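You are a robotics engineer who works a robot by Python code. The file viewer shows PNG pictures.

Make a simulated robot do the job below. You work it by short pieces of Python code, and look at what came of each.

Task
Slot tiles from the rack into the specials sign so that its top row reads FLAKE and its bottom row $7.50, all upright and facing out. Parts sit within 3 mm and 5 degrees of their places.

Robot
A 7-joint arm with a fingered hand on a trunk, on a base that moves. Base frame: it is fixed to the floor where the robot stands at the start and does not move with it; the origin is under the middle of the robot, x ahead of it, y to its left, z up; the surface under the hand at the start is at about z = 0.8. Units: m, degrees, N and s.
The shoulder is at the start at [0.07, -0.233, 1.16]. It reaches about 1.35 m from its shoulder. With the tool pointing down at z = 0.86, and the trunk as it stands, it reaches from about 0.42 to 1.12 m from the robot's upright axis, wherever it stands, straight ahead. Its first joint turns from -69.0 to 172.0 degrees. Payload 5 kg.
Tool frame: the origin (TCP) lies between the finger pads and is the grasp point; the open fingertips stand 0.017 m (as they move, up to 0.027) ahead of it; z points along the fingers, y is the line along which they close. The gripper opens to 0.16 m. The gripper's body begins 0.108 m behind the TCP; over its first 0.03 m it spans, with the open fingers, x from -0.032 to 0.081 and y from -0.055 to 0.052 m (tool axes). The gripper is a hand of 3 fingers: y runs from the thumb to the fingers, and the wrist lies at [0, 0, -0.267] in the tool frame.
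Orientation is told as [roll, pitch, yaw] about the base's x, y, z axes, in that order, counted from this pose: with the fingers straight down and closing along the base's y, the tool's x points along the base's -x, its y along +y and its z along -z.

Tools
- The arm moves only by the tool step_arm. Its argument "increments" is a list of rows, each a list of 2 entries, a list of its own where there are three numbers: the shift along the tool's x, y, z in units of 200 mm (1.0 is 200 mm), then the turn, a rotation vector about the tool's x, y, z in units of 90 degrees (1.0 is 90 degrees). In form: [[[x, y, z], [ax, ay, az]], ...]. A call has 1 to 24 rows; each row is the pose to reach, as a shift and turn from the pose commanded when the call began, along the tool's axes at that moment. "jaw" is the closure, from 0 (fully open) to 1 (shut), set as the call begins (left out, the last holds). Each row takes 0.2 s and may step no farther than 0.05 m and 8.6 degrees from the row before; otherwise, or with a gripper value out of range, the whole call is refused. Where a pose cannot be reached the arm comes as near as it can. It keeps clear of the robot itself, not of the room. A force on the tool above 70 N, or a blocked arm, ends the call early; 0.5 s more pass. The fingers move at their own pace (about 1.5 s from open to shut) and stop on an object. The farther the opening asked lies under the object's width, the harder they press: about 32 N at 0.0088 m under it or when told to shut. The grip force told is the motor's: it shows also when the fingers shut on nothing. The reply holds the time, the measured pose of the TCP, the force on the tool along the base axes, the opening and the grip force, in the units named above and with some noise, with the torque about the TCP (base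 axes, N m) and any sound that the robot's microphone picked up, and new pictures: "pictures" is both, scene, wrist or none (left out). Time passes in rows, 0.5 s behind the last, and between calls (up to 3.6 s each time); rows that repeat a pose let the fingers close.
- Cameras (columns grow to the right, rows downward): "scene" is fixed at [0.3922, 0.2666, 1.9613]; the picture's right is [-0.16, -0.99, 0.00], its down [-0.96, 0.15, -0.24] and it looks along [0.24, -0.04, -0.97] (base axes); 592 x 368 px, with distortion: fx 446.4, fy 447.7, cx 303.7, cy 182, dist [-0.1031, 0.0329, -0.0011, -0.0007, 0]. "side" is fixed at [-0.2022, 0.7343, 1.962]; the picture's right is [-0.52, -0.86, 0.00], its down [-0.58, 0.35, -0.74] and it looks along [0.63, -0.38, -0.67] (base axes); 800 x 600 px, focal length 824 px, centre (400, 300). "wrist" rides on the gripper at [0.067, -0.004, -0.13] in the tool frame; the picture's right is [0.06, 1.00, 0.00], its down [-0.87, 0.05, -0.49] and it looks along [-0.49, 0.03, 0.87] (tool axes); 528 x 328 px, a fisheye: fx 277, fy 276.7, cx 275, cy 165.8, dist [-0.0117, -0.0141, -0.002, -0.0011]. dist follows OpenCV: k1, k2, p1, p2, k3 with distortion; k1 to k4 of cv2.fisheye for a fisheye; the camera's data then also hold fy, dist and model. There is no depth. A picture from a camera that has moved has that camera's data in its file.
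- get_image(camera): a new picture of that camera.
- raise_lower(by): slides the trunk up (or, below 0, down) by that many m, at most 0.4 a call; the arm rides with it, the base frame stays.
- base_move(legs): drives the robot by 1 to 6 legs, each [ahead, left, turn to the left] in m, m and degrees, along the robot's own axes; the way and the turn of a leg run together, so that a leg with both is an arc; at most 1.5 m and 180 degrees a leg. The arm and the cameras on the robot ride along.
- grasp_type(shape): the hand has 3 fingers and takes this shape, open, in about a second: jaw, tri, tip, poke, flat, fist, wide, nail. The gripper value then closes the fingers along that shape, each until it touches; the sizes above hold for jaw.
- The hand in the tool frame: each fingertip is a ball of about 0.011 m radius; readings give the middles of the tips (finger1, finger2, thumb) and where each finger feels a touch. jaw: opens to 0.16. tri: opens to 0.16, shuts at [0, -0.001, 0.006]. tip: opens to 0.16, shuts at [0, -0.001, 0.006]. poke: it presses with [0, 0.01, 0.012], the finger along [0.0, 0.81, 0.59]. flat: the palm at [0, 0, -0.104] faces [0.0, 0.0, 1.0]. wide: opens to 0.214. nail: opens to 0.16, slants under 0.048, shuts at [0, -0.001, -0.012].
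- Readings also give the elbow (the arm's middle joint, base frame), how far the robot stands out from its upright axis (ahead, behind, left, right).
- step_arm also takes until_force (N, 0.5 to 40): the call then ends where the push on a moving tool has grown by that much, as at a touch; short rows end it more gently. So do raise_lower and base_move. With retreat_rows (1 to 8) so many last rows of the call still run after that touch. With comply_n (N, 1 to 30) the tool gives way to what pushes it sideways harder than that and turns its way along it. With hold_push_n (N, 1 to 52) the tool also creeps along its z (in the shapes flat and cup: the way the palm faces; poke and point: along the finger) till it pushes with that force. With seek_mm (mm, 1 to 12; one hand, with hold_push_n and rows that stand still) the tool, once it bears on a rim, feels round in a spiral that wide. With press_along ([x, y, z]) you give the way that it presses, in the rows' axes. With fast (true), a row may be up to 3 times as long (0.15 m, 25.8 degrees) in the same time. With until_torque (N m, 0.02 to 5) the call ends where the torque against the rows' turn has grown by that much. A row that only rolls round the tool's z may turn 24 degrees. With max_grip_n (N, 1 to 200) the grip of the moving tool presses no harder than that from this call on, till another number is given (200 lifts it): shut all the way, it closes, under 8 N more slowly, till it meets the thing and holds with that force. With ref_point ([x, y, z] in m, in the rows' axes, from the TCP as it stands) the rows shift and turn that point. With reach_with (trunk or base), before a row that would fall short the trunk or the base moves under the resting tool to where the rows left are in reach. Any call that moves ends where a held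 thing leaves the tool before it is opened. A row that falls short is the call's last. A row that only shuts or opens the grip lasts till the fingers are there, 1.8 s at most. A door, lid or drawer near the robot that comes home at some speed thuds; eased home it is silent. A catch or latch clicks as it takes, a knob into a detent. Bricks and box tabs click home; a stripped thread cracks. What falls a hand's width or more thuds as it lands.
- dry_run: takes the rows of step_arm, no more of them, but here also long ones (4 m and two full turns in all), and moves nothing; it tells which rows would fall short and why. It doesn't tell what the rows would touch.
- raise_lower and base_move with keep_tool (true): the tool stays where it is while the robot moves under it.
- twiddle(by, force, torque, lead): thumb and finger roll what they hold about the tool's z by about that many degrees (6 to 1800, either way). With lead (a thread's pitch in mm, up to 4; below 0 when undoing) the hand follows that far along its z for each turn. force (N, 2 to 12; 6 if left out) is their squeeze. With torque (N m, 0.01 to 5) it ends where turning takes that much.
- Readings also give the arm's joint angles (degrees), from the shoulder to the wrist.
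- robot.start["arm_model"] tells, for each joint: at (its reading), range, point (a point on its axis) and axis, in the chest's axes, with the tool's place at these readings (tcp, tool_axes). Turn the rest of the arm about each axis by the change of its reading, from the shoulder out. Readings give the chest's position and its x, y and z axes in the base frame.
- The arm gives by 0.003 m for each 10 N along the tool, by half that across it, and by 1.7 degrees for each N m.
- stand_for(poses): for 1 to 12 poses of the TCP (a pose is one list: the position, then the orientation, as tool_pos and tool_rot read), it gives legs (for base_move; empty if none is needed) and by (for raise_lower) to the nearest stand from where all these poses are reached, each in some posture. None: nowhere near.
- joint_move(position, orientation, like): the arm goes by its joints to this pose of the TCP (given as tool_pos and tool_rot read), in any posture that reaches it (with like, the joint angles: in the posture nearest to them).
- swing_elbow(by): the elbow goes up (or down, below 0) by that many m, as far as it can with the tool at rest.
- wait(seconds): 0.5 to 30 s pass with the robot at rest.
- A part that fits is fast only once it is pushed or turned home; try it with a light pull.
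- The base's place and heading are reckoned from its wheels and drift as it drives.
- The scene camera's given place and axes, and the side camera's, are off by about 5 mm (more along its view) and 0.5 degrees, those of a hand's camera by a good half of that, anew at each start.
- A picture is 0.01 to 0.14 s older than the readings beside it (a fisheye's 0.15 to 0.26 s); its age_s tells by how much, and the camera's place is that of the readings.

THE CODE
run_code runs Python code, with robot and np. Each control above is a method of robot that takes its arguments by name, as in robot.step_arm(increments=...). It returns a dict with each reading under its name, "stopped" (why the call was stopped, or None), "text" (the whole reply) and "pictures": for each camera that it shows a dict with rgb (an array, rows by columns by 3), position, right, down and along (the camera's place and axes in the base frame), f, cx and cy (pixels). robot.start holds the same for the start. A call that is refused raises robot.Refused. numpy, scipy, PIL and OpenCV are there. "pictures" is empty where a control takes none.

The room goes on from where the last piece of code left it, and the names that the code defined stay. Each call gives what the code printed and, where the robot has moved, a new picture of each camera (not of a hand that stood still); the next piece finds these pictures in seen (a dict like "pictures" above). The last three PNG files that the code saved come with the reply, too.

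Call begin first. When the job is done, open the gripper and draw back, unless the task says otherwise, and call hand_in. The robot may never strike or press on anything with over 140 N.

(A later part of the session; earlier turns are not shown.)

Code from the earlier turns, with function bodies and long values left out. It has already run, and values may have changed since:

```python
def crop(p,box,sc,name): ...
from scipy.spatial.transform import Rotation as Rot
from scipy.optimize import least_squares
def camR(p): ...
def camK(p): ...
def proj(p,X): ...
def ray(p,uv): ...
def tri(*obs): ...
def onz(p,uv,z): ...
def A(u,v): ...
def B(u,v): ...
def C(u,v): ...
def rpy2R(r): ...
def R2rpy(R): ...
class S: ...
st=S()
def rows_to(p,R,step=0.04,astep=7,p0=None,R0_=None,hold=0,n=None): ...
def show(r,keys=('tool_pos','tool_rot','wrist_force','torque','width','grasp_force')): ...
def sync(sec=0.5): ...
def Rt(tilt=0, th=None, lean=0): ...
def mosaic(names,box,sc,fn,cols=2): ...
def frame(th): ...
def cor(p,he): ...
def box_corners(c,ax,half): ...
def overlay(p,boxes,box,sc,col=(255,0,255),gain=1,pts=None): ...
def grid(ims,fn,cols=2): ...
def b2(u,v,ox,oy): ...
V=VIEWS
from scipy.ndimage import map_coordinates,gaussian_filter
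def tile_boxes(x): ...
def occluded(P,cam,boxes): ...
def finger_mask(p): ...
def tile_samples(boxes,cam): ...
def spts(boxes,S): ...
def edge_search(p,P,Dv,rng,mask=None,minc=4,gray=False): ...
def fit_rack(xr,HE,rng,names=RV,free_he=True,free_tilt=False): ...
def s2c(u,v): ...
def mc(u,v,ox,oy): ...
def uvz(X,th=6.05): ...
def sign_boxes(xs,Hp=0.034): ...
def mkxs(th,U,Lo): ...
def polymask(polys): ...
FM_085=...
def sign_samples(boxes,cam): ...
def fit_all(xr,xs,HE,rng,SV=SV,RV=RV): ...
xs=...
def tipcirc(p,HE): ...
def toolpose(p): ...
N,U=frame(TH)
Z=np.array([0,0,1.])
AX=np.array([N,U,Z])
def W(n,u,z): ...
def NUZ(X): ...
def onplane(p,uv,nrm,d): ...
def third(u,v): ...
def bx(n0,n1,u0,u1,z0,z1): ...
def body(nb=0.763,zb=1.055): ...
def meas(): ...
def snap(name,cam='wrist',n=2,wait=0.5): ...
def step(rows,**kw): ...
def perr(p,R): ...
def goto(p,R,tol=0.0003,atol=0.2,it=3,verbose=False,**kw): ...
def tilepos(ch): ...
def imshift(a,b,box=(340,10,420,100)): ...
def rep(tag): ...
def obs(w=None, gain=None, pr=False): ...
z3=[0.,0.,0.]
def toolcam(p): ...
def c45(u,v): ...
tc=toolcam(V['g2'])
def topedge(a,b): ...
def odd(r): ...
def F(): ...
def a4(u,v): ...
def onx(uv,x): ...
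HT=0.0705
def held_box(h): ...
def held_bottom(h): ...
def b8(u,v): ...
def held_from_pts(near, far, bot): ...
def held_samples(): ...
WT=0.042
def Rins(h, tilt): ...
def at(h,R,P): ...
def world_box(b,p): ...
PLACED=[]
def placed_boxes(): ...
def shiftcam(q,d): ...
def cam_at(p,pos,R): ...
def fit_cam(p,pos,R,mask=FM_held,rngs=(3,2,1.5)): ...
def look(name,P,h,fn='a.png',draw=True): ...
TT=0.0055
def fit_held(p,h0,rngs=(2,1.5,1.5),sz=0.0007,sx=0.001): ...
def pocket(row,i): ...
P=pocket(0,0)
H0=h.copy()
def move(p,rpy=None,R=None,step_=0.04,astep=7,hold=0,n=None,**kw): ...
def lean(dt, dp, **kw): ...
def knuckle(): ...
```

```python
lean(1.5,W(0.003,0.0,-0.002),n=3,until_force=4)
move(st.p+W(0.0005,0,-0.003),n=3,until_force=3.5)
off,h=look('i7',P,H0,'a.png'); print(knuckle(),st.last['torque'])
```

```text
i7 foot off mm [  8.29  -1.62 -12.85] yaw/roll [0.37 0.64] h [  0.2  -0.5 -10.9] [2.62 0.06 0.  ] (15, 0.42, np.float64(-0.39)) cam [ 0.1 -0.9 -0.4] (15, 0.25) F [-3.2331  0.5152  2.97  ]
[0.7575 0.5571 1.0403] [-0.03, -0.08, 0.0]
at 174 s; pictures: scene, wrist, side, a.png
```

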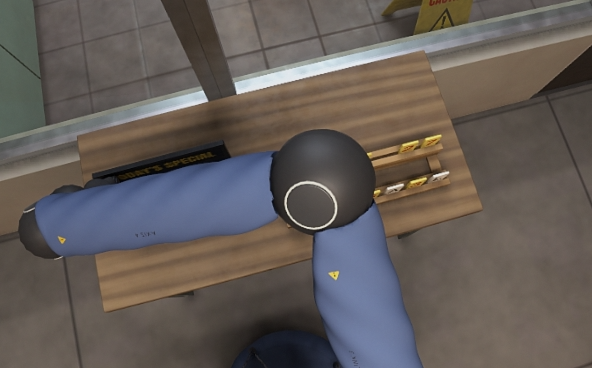

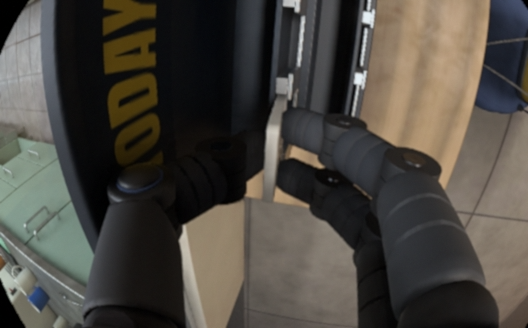

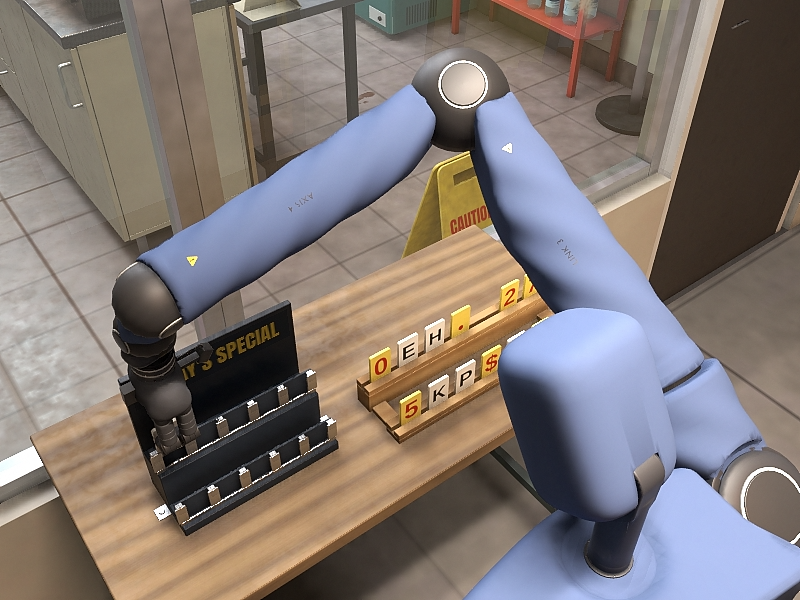

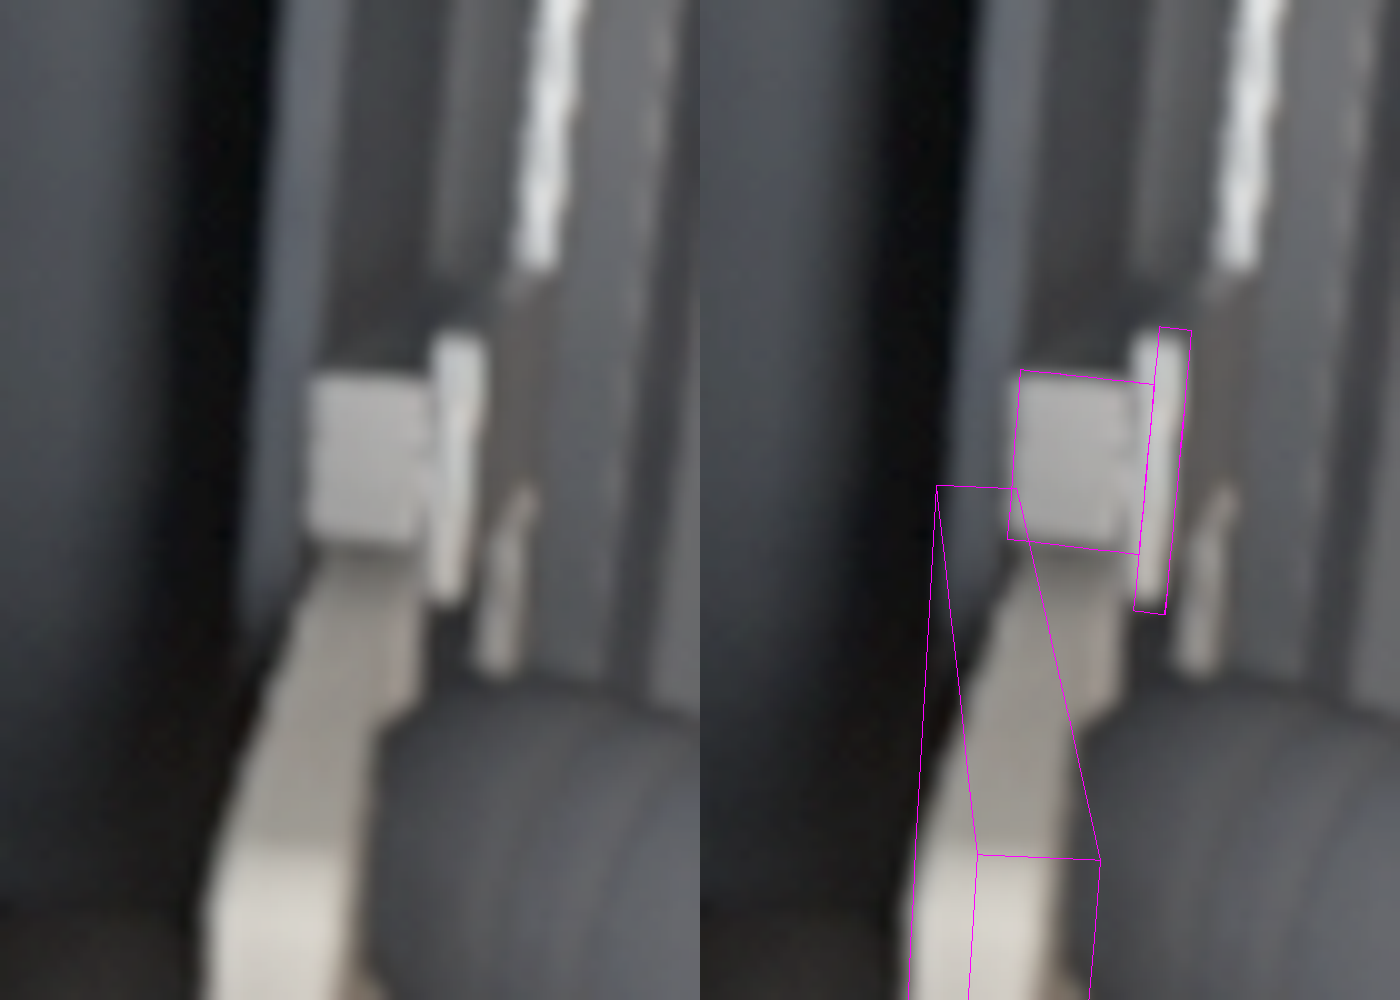

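```python
r=step([[z3,z3]]*3,jaw=0.92); print(r['text'])
p=snap('i8'); print(st.last['mean force'])
overlay(p,[],np.array((200,20,350,220)),5,gain=1.5).save('a.png')
q=snap('i8s','side',n=3); crop(q,(110,370,260,520),6,'b.png')
```

```text
time_s: 175.8
tool_pos: [0.6404, 0.6297, 0.9818]
tool_rot: [-12.4, 0.6, 96.5]
wrist_force: [-9.8, -2.4, -3.6]
mean force: [-5.45, -0.74, -1.82]
torque: [0.09, -0.45, -0.01]
width: 0.0128
grasp_force: 0.0
shape: jaw
fingertips: [[0.0144, 0.0152, 0.0053], [-0.0147, 0.0132, 0.0058], [-0.0003, -0.0181, 0.004]]
touch: [-, -, [0.0003, -0.0696, -0.0468]]
joint angles: [126.6, -4.6, -110.4, 100.2, -63.1, 19.7, 9.3]
elbow: [0.5041, 0.2243, 1.4832]
joints allow a turn about the tool's z of: [170.0, -160.0]
trunk travel left (down, up): [-0.55, 0.39]
robot x, y, heading: [-0.0235, 0.3715, 0.3]
stands out: [0.729, 0.28, 0.3, 0.308]
chest position: [-0.0206, 0.3722, 1.1626]
chest axes: [[1.0, 0.0076, -0.0017], [-0.0076, 1.0, 0.0004], [0.0017, -0.0004, 1.0]]
[-9.54, -1.9, -2.49]
at 177 s; pictures: scene, wrist, side, a.png, b.png
```

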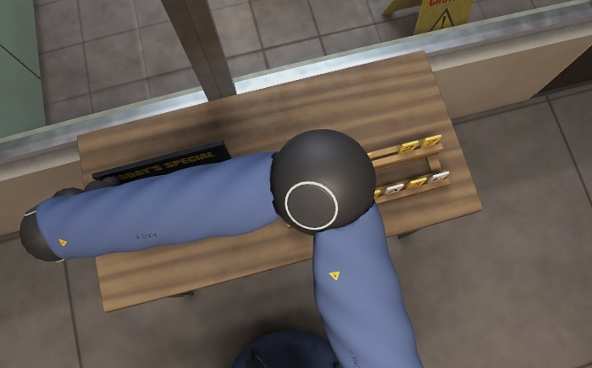

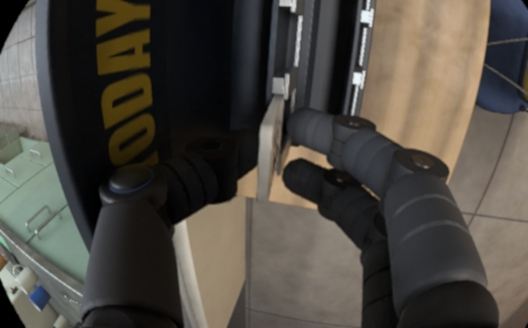

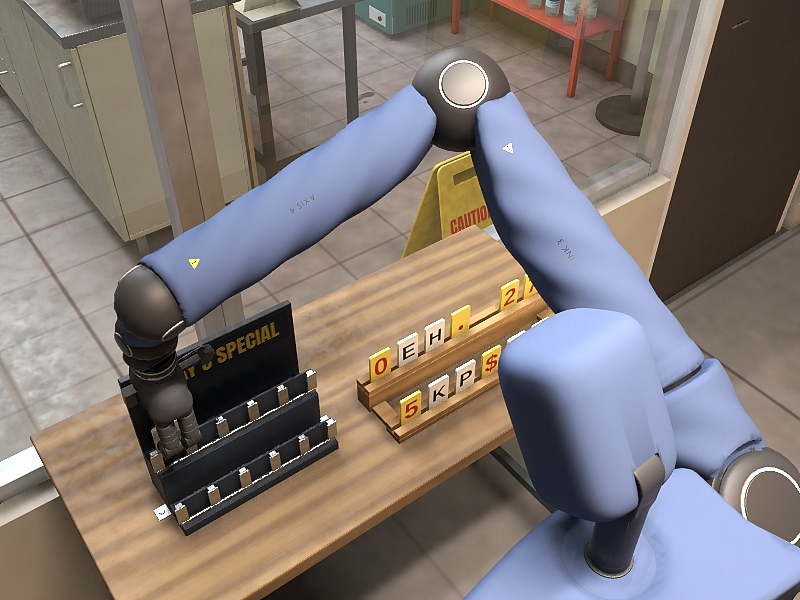

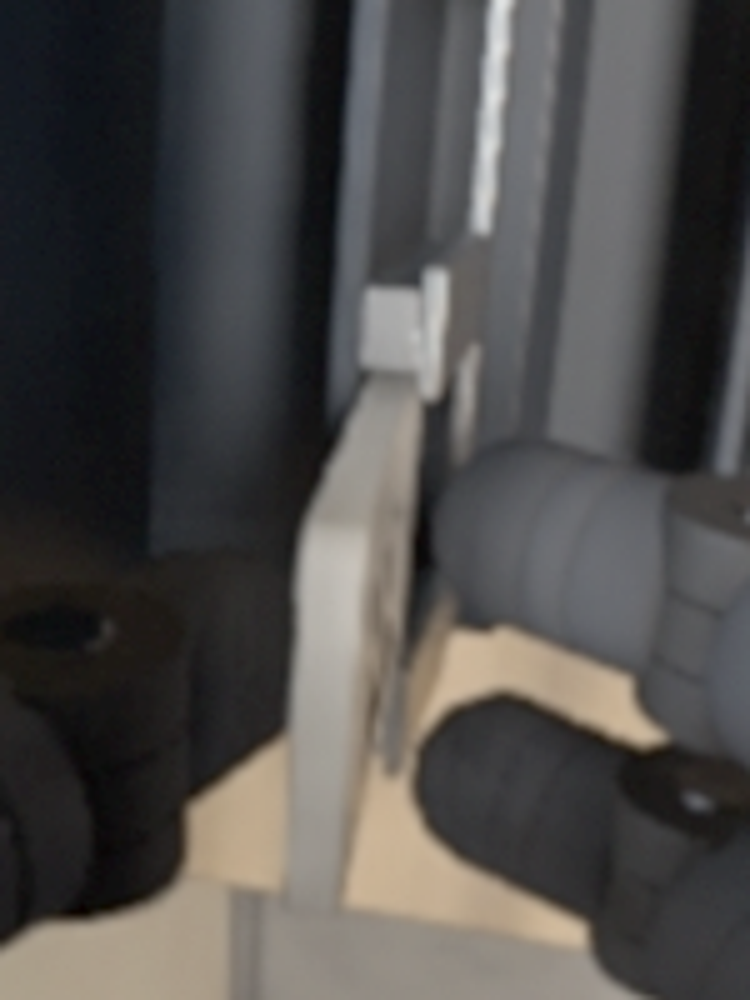

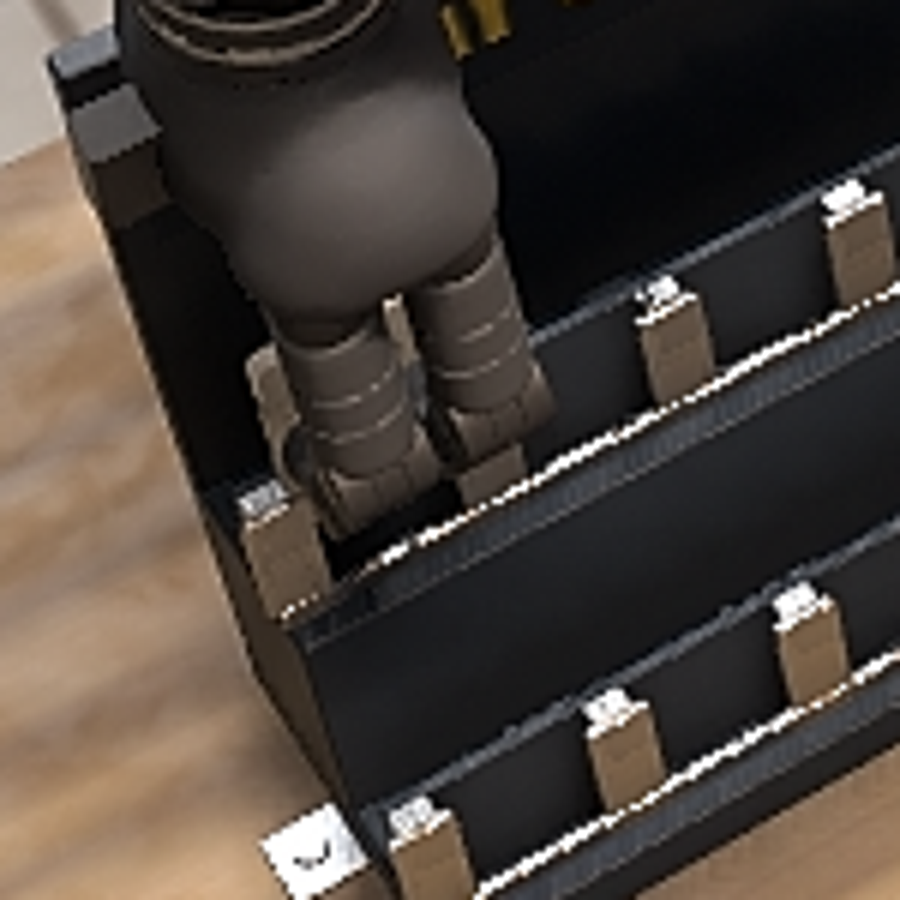

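```python
r=lean(6,W(0.002,0,0),n=4); 
p=snap('i9'); print(st.last['text'])
overlay(p,[],np.array((200,20,350,220)),5,gain=1.5).save('a.png')
q=snap('i9s','side',n=3); crop(q,(110,370,260,520),6,'b.png')
```

```text
time_s: 178.7
tool_pos: [0.6453, 0.6308, 0.9808]
tool_rot: [-17.8, 0.7, 96.4]
wrist_force: [-0.2, 0.8, -0.5]
mean force: [0.17, 0.55, 0.26]
torque: [0.0, -0.01, 0.0]
width: 0.013
grasp_force: 0.1
shape: jaw
fingertips: [[0.0151, 0.016, 0.0067], [-0.0151, 0.0157, 0.0063], [-0.001, -0.0175, 0.0048]]
joint angles: [127.5, -4.9, -110.5, 102.9, -63.0, 13.9, 11.9]
elbow: [0.4968, 0.2266, 1.4888]
trunk travel left (down, up): [-0.55, 0.39]
robot x, y, heading: [-0.0234, 0.3715, 0.3]
stands out: [0.727, 0.28, 0.3, 0.308]
chest position: [-0.02, 0.3723, 1.1626]
chest axes: [[1.0, 0.0077, -0.0021], [-0.0077, 1.0, 0.0003], [0.0021, -0.0003, 1.0]]
at 179 s; pictures: scene, wrist, side, a.png, b.png
```

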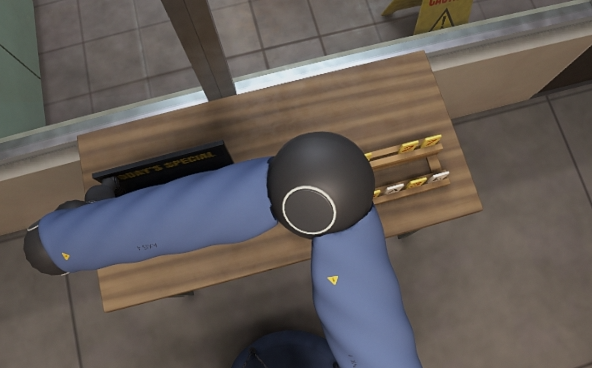

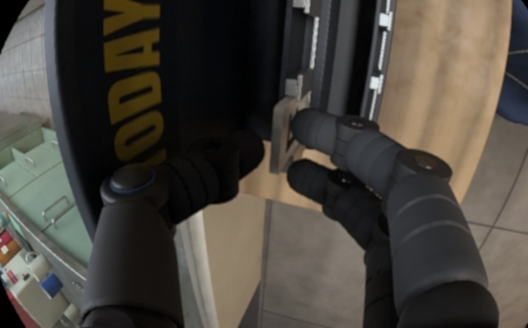

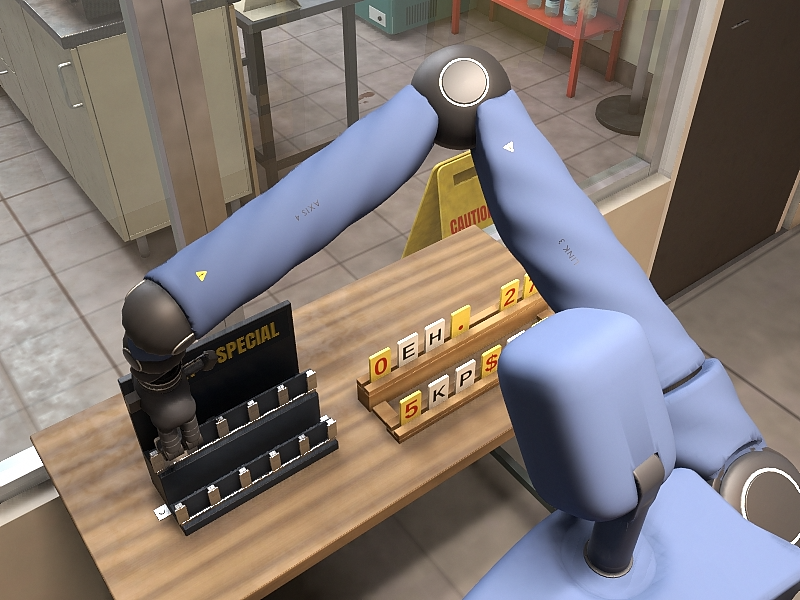

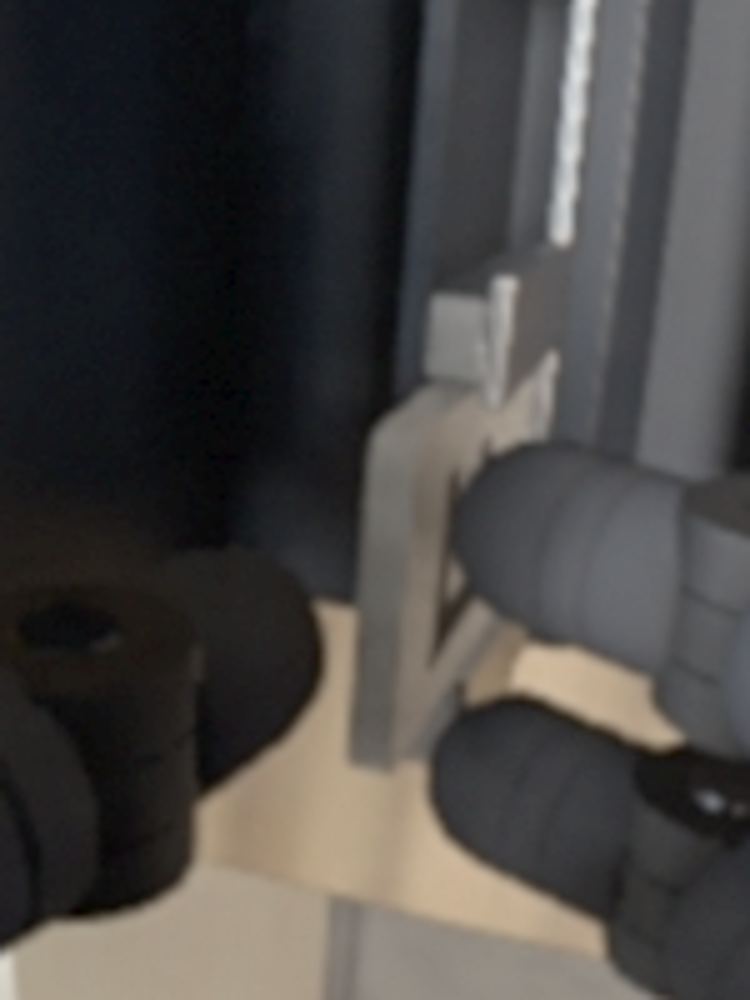

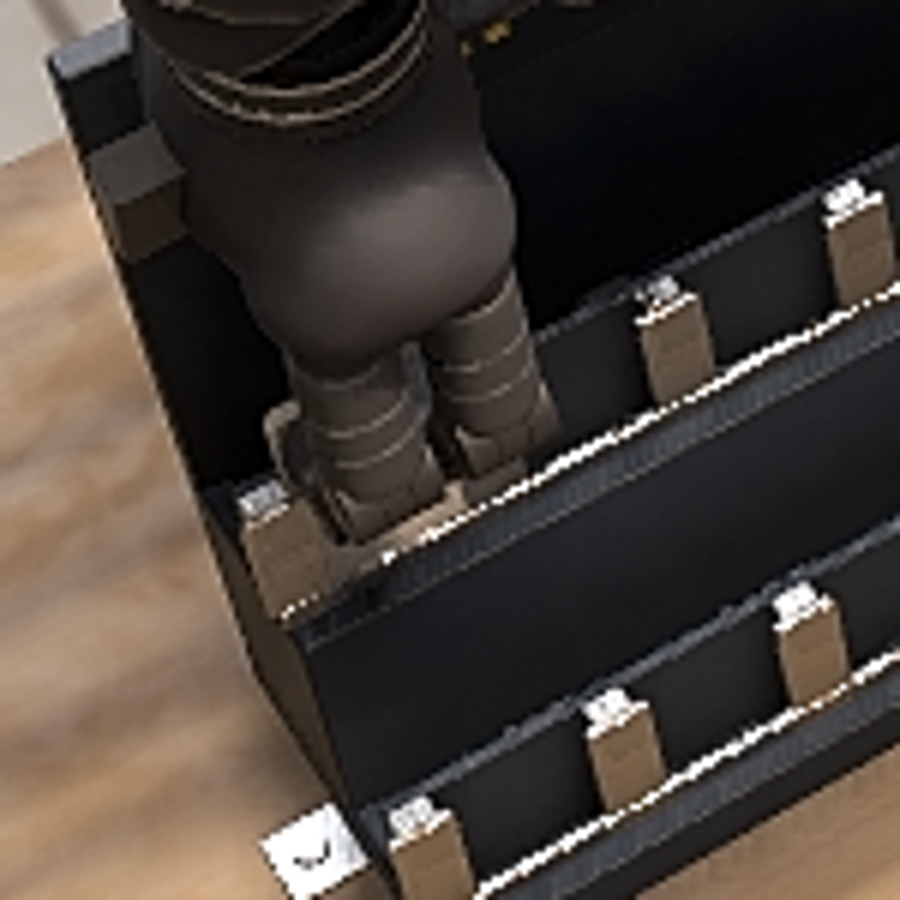

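```python
obs(pr=True)
move(st.p+W(-0.002,0,0.03),step_=0.01,until_force=4)
move(st.p+W(-0.04,0,0.03),step_=0.02)
move(W(0.63,0.53,1.04),R=Rt(15),step_=0.02); obs(pr=True)
p=snap('j0'); PLACED.append((0,0))
q,d,e=fit_cam(p,st.p,st.R,mask=FM_085); print(d,e)
def seated(row,i,depth=0.045): return (pocket(row,i)+Z*(-depth+HT/2),AX,np.array([TT/2,WT/2,HT/2]))
overlay(q,[seated(0,0)],np.array((130,0,350,200)),5,gain=1.5).save('a.png')
q=snap('j0s','side',n=3); crop(q,(110,370,260,520),6,'b.png')
```

```text
dev cam [-0.   0.5 -1. ] read [ 1.4  0.4 -1.6] rot [-0.05 -0.31 -0.02]
  dev cam [ 0.9 -0.5  0.8] read [0.8 0.5 0.4] rot [-0.22 -0.22  0.01]
[-0.0003 -0.0009 -0.0001 -0.1189 -0.0617  0.1345] (39, 0.2)
at 185 s; pictures: scene, wrist, side, a.png, b.png
```

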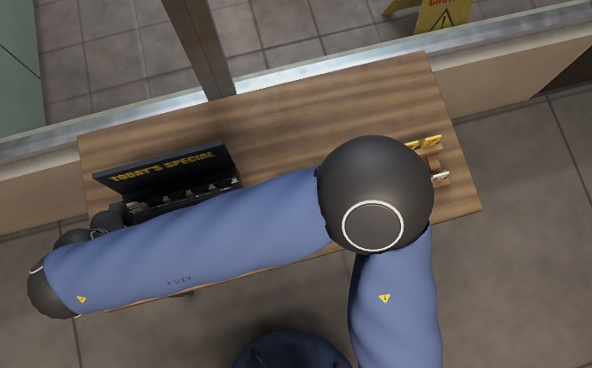

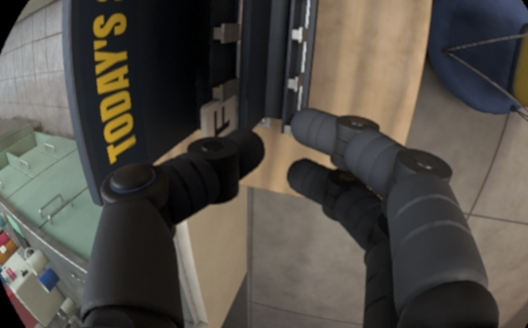

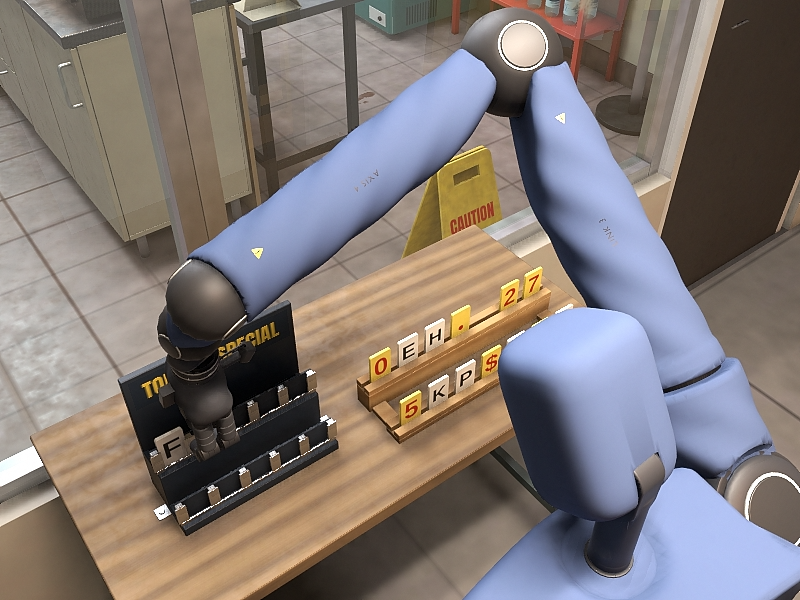

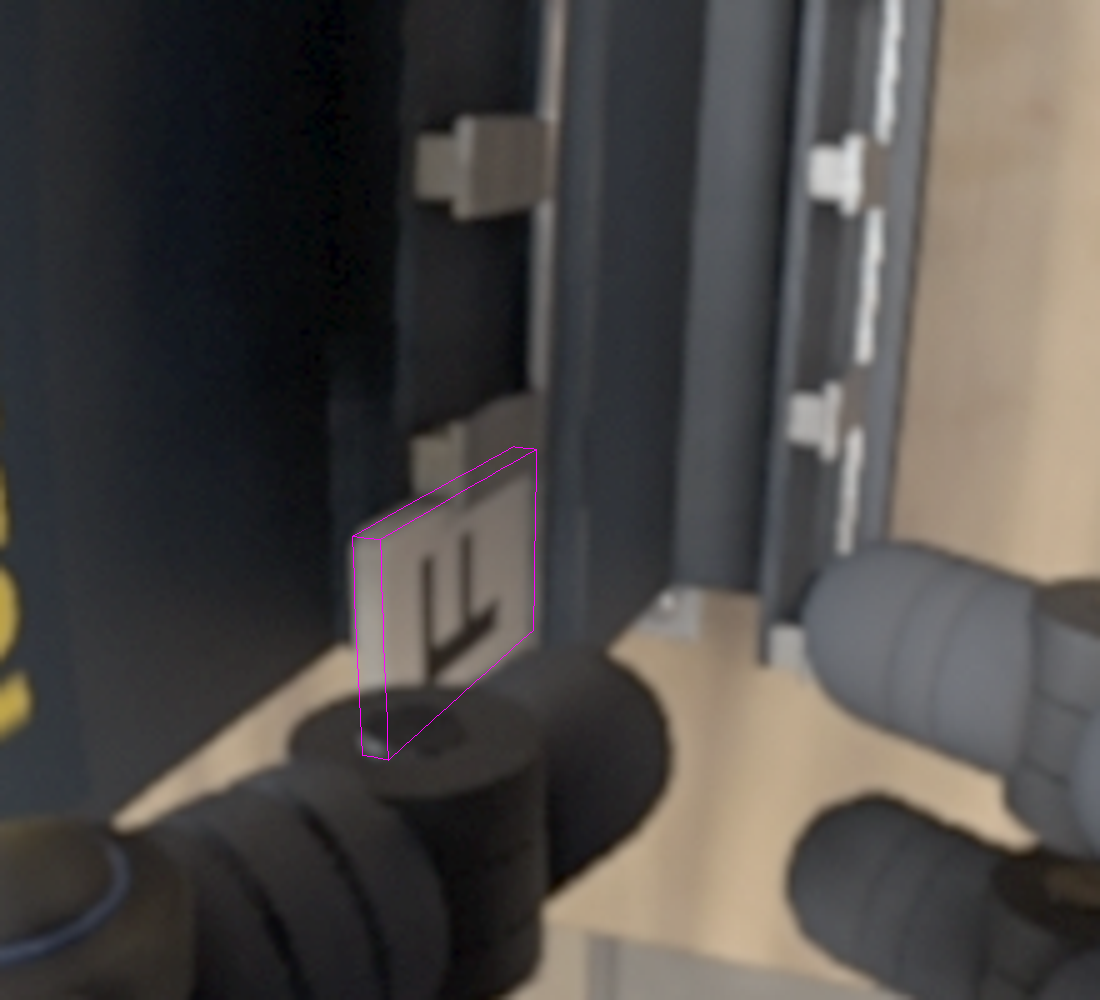

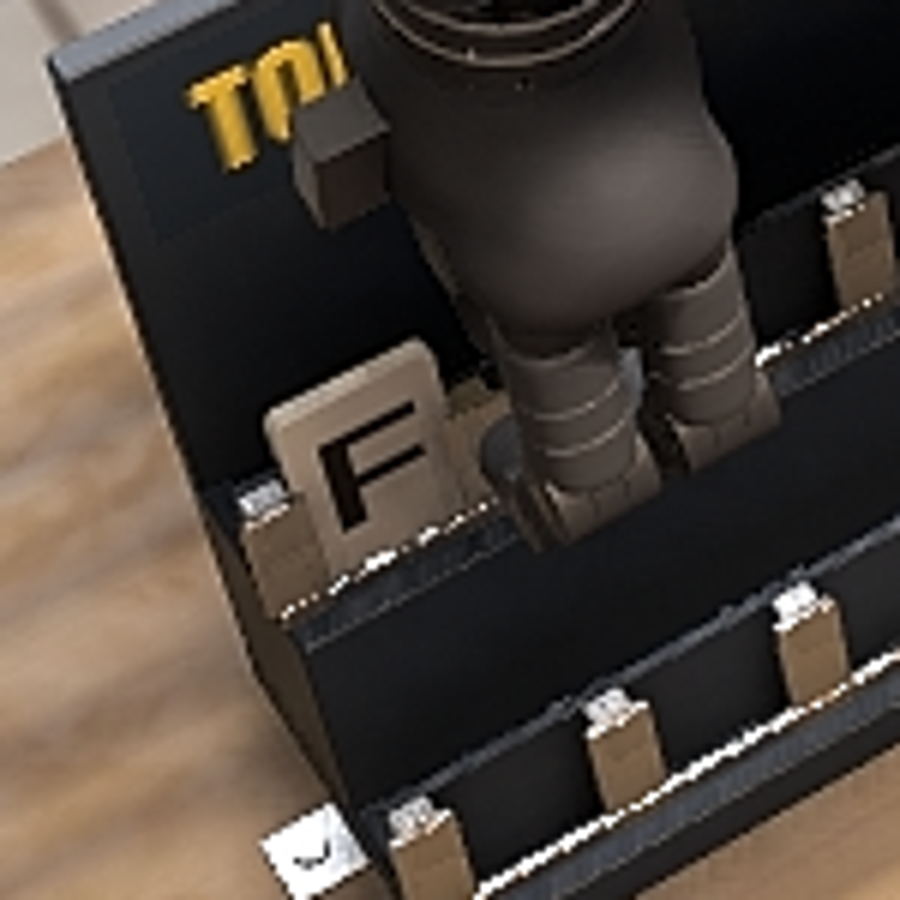

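```python
def knuckle(open_=0): return NUZ(st.p+st.R@np.array([0,-0.054-open_,-0.049]))+[0.012,0,0]
def travel(n,u,z,R,jaw=None):
    kw={} if jaw is None else {'jaw':jaw}
    r=move(W(n,u,z),R=R,step_=0.03,**kw); obs(); return r
def pick(ch):
    top=tilepos(ch); a=NUZ(top); c=NUZ(st.p)
    travel(0.63,c[1],1.05,st.R,jaw=0.85)
    if c[1]>0.3: travel(0.64,0.26,1.05,Rt(0))
    r=travel(a[0],a[1],1.0,Rt(0)); print(r['joint angles'],r['elbow'])
    for dz in(0.05,0.036,0.024):
        move(top+Z*dz,R=Rt(0),step_=0.025); obs()
    r=move(top-Z*0.003,R=Rt(0),step_=0.007,until_force=4); obs()
    if r['stopped']: raise Exception('touch on the way down')
    r=move(top-Z*0.011,R=Rt(0),step_=0.004,until_force=4); obs()
    if r['stopped']: raise Exception('touch on the way down')
    snap('p0')
    r=step([[z3,z3]]*5,jaw=1.0,max_grip_n=12); show(r,('wrist_force','width','grasp_force','touch'))
    snap('p1')
    for dz in(0.003,0.004,0.006,0.01): r=move(st.p+Z*dz,n=2)
    r=move(st.p+Z*0.08,step_=0.015); p=snap('p2'); obs(st.last); show(st.last,('wrist_force','width','grasp_force','touch'))
    h=np.array([0,-0.0003,-0.011,2.4,0,0])
    h,e=fit_held(p,h,rngs=(3.5,2.5,1.5),sz=0.0015,sx=0.003); print('held',np.round(h[:3]*1000,1),np.round(h[3:],2),np.round(held_bottom(h)*1000,1),e)
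    q=dict(tc); q['rgb']=p['rgb']; b=np.array((245,70,310,220))
    grid([overlay(V['p0'],[],b,6,gain=1.2),overlay(V['p1'],[],b,6,gain=1.2),overlay(p,[],b,6,gain=1.2),overlay(q,[held_box(h)],b,6,gain=1.2)],'a.png',4)
    return h
H0=pick('L')
```

```text
[144.5, 61.6, -138.2, 111.1, -83.6, 22.2, -55.4] [0.2417, -0.3428, 1.3772]
wrist_force=[-0.3, -0.3, 0.5] | width=0.0038 | grasp_force=12.2 | touch=[[0.015, 0.0039, 0.0062], [-0.0148, 0.0042, 0.0065], [-0.0004, -0.0027, 0.0039]] 
wrist_force=[-0.5, -0.1, -0.6] | width=0.004 | grasp_force=12.3 | touch=[[0.0142, 0.0038, 0.0062], [-0.0154, 0.0042, 0.006], [0.0, -0.003, 0.0042]] 
held [ -0.    0.8 -10.7] [ 1.97  0.14 -0.09] [ 0.1 -1.6 59.7] (29, 0.36, np.float64(-0.24))
at 209 s; pictures: scene, wrist, side, a.png
```

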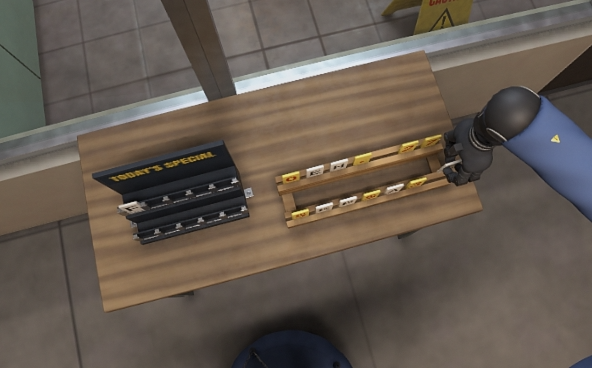

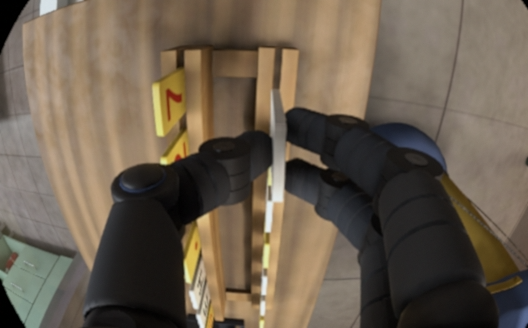

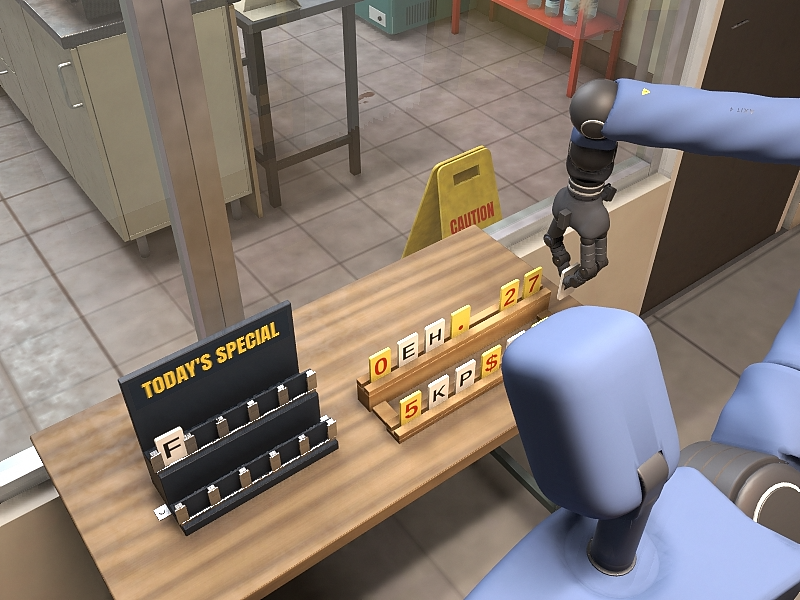

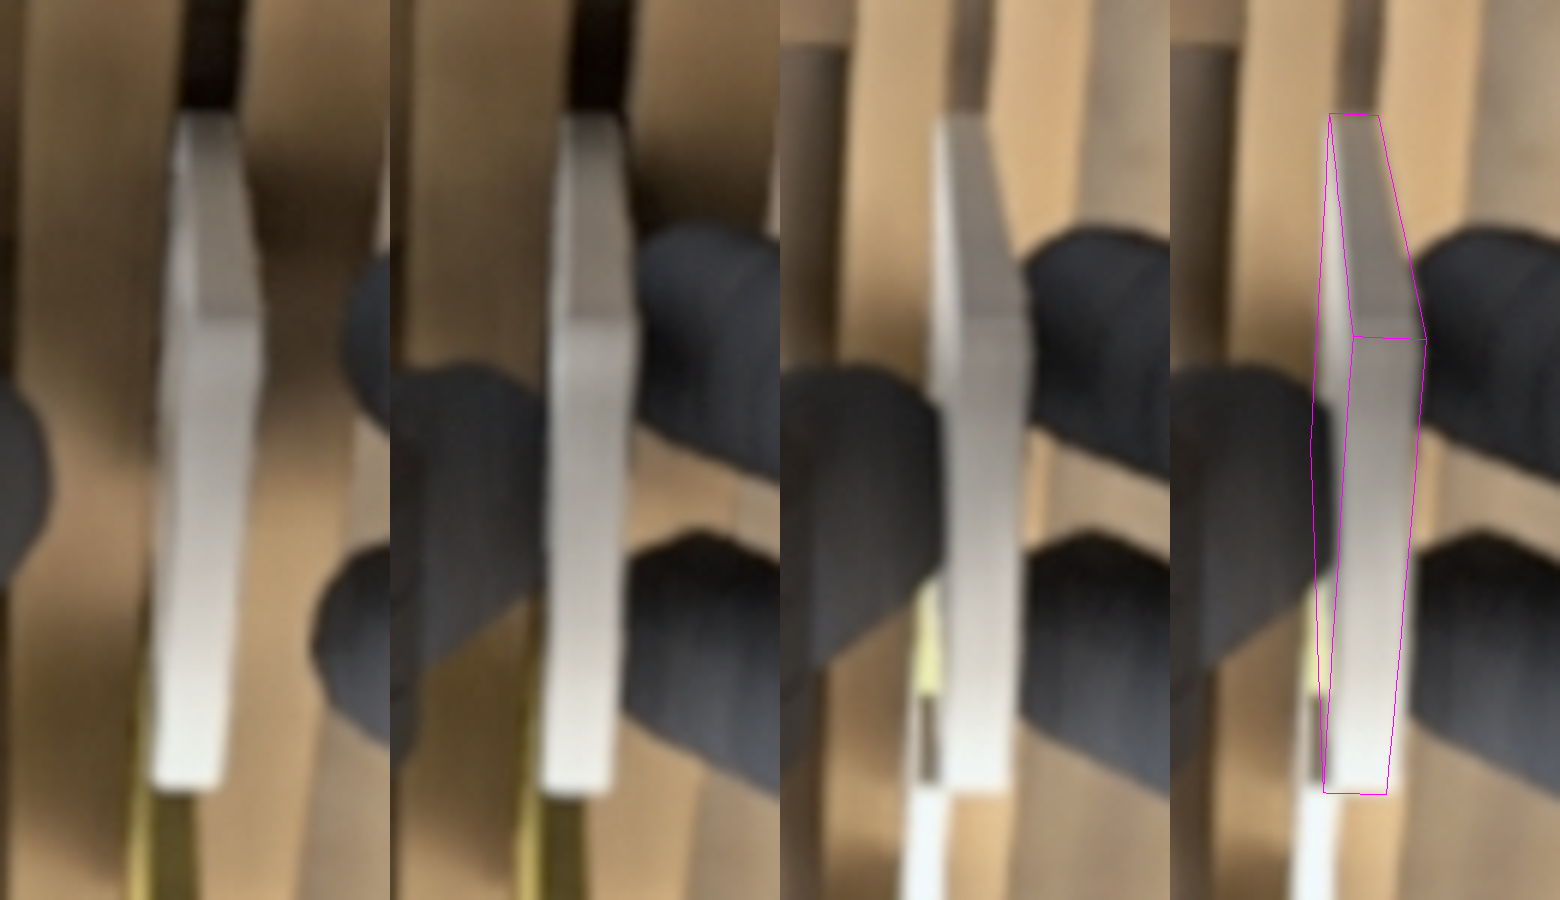

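```python
def vedge(p,uv,rng=8):
    im=p['rgb'].astype(float); v=np.arange(uv[1]-rng-2,uv[1]+rng+2,0.25); prof=0
    for du in(-2,-1,0,1,2): prof=prof+np.stack([map_coordinates(im[...,k],[v,np.full_like(v,uv[0]+du)],order=1) for k in range(3)],-1)/5
    g=gaussian_filter(np.linalg.norm(prof[8:]-prof[:-8],axis=1)/2,1.5,mode='nearest'); k=g.argmax(); return v[4:-4][k],g[k]
def held_xz(p):
    h=np.array([0,0,-0.011,0,0,0.]); uv=proj(tc,[h[:3]+[WT/2,0,0],h[:3]-[WT/2,0,0]])
    a,b=vedge(p,uv[0]),vedge(p,uv[1])
    s=least_squares(lambda z:np.r_[proj(tc,[[z[0]+WT/2,0,z[1]],[z[0]-WT/2,0,z[1]]])[:,1]-[a[0],b[0]-0.3],(z[1]+0.011)/0.001*0.3],[0,-0.011],x_scale=1e-3).x
    return s,a,b
def fit_held(p,h0,rngs=(2,1.5,1.5),sz=0.0003,sx=0.0003,syaw=1.0):
    q=dict(tc); q['rgb']=p['rgb']; S=held_samples(); h=np.array(h0,float); pr=h.copy()
    def hb(z):
        c,ax,hh=held_box(z[:6]); return (c,ax,hh+[z[6]/2,0,0])
    h=np.r_[h,0]
    for rng in rngs:
        P,Dv=spts([hb(h)],S); m,nr,ok,b=edge_search(q,P,Dv,rng,minc=4)
        def res(z): return np.r_[((proj(q,spts([hb(z)],S)[0])-m)*nr).sum(1)[ok]]
        def full(z):
            r=res(z); r=np.sign(r)*np.sqrt(2*0.25*(np.sqrt(1+r*r/0.25)-1))
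            return np.r_[r,(z[0]-pr[0])/sx,(z[2]-pr[2])/sz,(z[4]-pr[4])/0.25,(z[5]-pr[5])/syaw,(z[3]-pr[3])/3,z[6]/0.001]
        sol=least_squares(full,h,x_scale=[1e-3]*3+[1]*3+[1e-3]); h=sol.x
    return h[:6],(int(ok.sum()),round(float(np.median(np.abs(res(h)))),2),round(float(h[6]*1000),2))
def held_after_pick():
    s0,a0,b0=held_xz(V['p0']); s,a,b=held_xz(V['p1']); s2,a2,b2_=held_xz(V['p2'])
    print('xz',s0,s,s2,'edges',np.round([a0,b0,a,b,a2,b2_],1).tolist())
    p=V['p2']; h,e=fit_held(p,[s[0],0.0003,s[1],2.4,0,0],rngs=(3.5,2.5,2,1.5),syaw=4)
    print('held',np.round(h[:3]*1000,1),np.round(h[3:],2),np.round(held_bottom(h)*1000,1),e)
    q=dict(tc); q['rgb']=p['rgb']; b=np.array((245,70,310,220))
    grid([overlay(V['p0'],[],b,6,gain=1.2),overlay(V['p1'],[],b,6,gain=1.2),overlay(p,[],b,6,gain=1.2),overlay(q,[held_box(h)],b,6,gain=1.2)],'a.png',4)
    return h
H0=held_after_pick()
print(held_xz(V['h0']))
```

```text
xz [ 0.0014 -0.0117] [ 0.0017 -0.0126] [ 0.0023 -0.0133] edges [[123.4, 14.0], [201.1, 99.7], [123.4, 16.4], [201.8, 95.0], [122.6, 8.1], [201.8, 22.8]]
held [  1.6   1.3 -12.6] [ 1.7  -0.16 -2.58] [ 1.3 -0.8 57.9] (31, 0.3, -0.54)
(array([ 0.0004, -0.0118]), (np.float64(125.63600253242464), np.float64(15.548429165635067)), (np.float64(202.82695332260977), np.float64(79.47323635857762)))
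at 209 s; pictures: a.png
```

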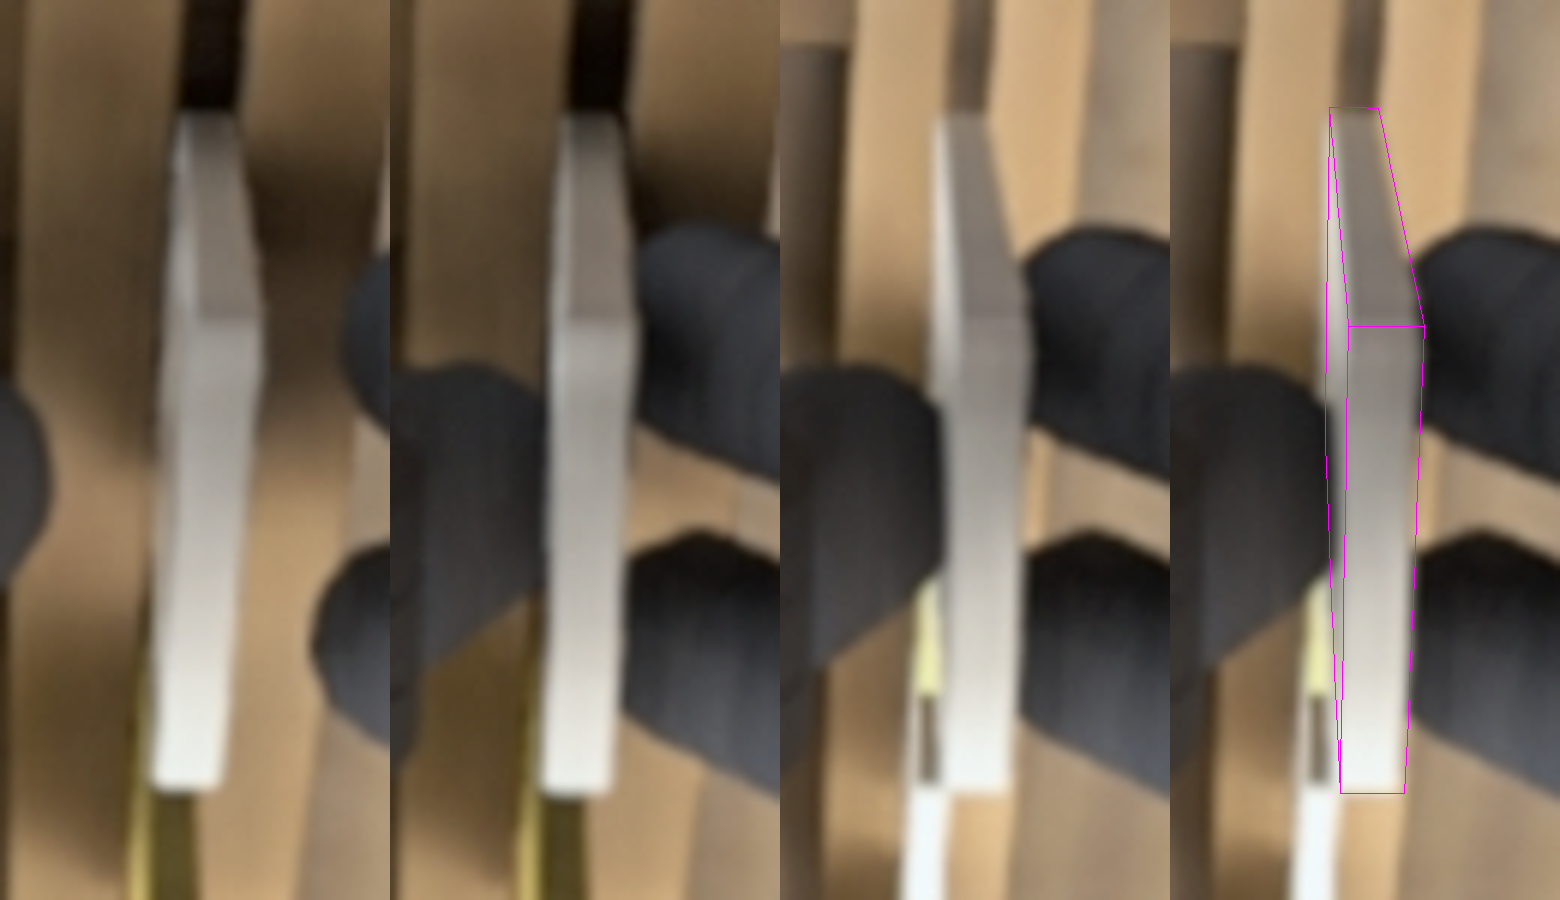

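```python
def pick(ch):
    top=tilepos(ch); a=NUZ(top); c=NUZ(st.p)
    travel(0.63,c[1],1.05,st.R,jaw=0.85)
    if c[1]>0.3: travel(0.64,0.26,1.05,Rt(0))
    r=travel(a[0],a[1],1.0,Rt(0)); print(r['joint angles'],r['elbow'])
    for dz in(0.05,0.036,0.024):
        move(top+Z*dz,R=Rt(0),step_=0.025); obs()
    for dz in(-0.003,-0.011):
        r=move(top+Z*dz,R=Rt(0),step_=0.006,until_force=4); obs()
        if r['stopped']: raise Exception('touch on the way down')
    snap('p0')
    r=step([[z3,z3]]*5,jaw=1.0,max_grip_n=12); show(r,('wrist_force','width','grasp_force','touch'))
    snap('p1')
    for dz in(0.003,0.004,0.006,0.01): r=move(st.p+Z*dz,n=2)
    r=move(st.p+Z*0.08,step_=0.015); p=snap('p2'); obs(st.last); show(st.last,('wrist_force','width','grasp_force','touch'))
    return held_after_pick()
def look(name,P,h,fn='a.png',draw=True,refit=True):
    p=snap(name); obs(st.last); e=None
    if refit: h,e=fit_held(p,h)
    q,d,e2=fit_cam(p,st.p,st.R)
    off=AX@(q['tp']+q['tR']@held_bottom(h)-P)
    b=world_box(held_box(h),q); w=AX@b[1][1]
    print(name,'foot off mm',np.round(off*1000,2),'yaw/roll',np.round(np.degrees([w[0],w[2]]),2),'h',np.round(h[:3]*1000,1),np.round(h[3:],2),e,'cam',np.round(d[:3]*1000,1),e2,'F',np.round(AX@np.array(st.last['mean force']),1),'kn',np.round(knuckle(),4))
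    box=np.array((250,45,305,135))
    st.ims=[overlay(q,[],box,8,gain=1.4),overlay(q,[(c+Z*(hh[2]),ax,hh*[1,1,1e-3]) for c,ax,hh in sign_boxes(xs)]+[b],box,8,gain=1.4)]
    if draw: grid(st.ims,fn)
    return off,h
AIM=np.array([-0.0002,0,0])
def carry(row,i,h,tilt=10):
    P=pocket(row,i); R=Rins(h,tilt); a=NUZ(at(h,R,P)); c=NUZ(st.p)
    travel(c[0],c[1],1.05,st.R)
    travel(0.64,0.28,1.05,R)
    r=travel(0.64,a[1],1.05,R); print(r['joint angles'],r['elbow'])
    move(W(a[0],a[1],1.05),R=R,step_=0.02); obs()
    r=move(at(h,R,P+Z*0.035),R=R,step_=0.012,until_force=4); obs()
    r=move(at(h,R,P+Z*0.020),R=R,step_=0.008,until_force=4)
    if r['stopped']: raise Exception('touch')
    off,h=look('c20',P,h,draw=False); ims=st.ims
    R=Rins(h,tilt); foot=st.p+st.R@held_bottom(h)
    r=move(at(h,R,foot+AX.T@(AIM-off)+Z*0.009),R=R,step_=0.004,until_force=4)
    off,h2=look('c9',P,h,draw=False); grid(ims+st.ims,'b.png',4)
    return P,h,off
P,h,off=carry(0,1,H0)
```

```text
[134.0, 2.4, -108.0, 109.8, -62.1, 26.4, 15.5] [0.4619, 0.1562, 1.5413]
c20 foot off mm [ 0.68 -0.54 18.3 ] yaw/roll [0.01 0.04] h [  1.7   0.7 -12.5] [ 1.95 -0.26 -2.54] (36, 0.24, 0.5) cam [-0.2 -0.2 -1.1] (17, 0.12) F [ 0.  -0.1 -0.4] kn [0.7605 0.4994 1.0711]
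c9 foot off mm [-0.27  0.85 10.06] yaw/roll [-0.03 -0.07] h [  1.7   0.6 -12.5] [ 1.81 -0.37 -2.48] (36, 0.23, 0.52) cam [-0.1  0.1 -0.1] (15, 0.08) F [ 0.4  0.1 -0.4] kn [0.7595 0.5003 1.0619]
at 225 s; pictures: scene, wrist, side, b.png
```

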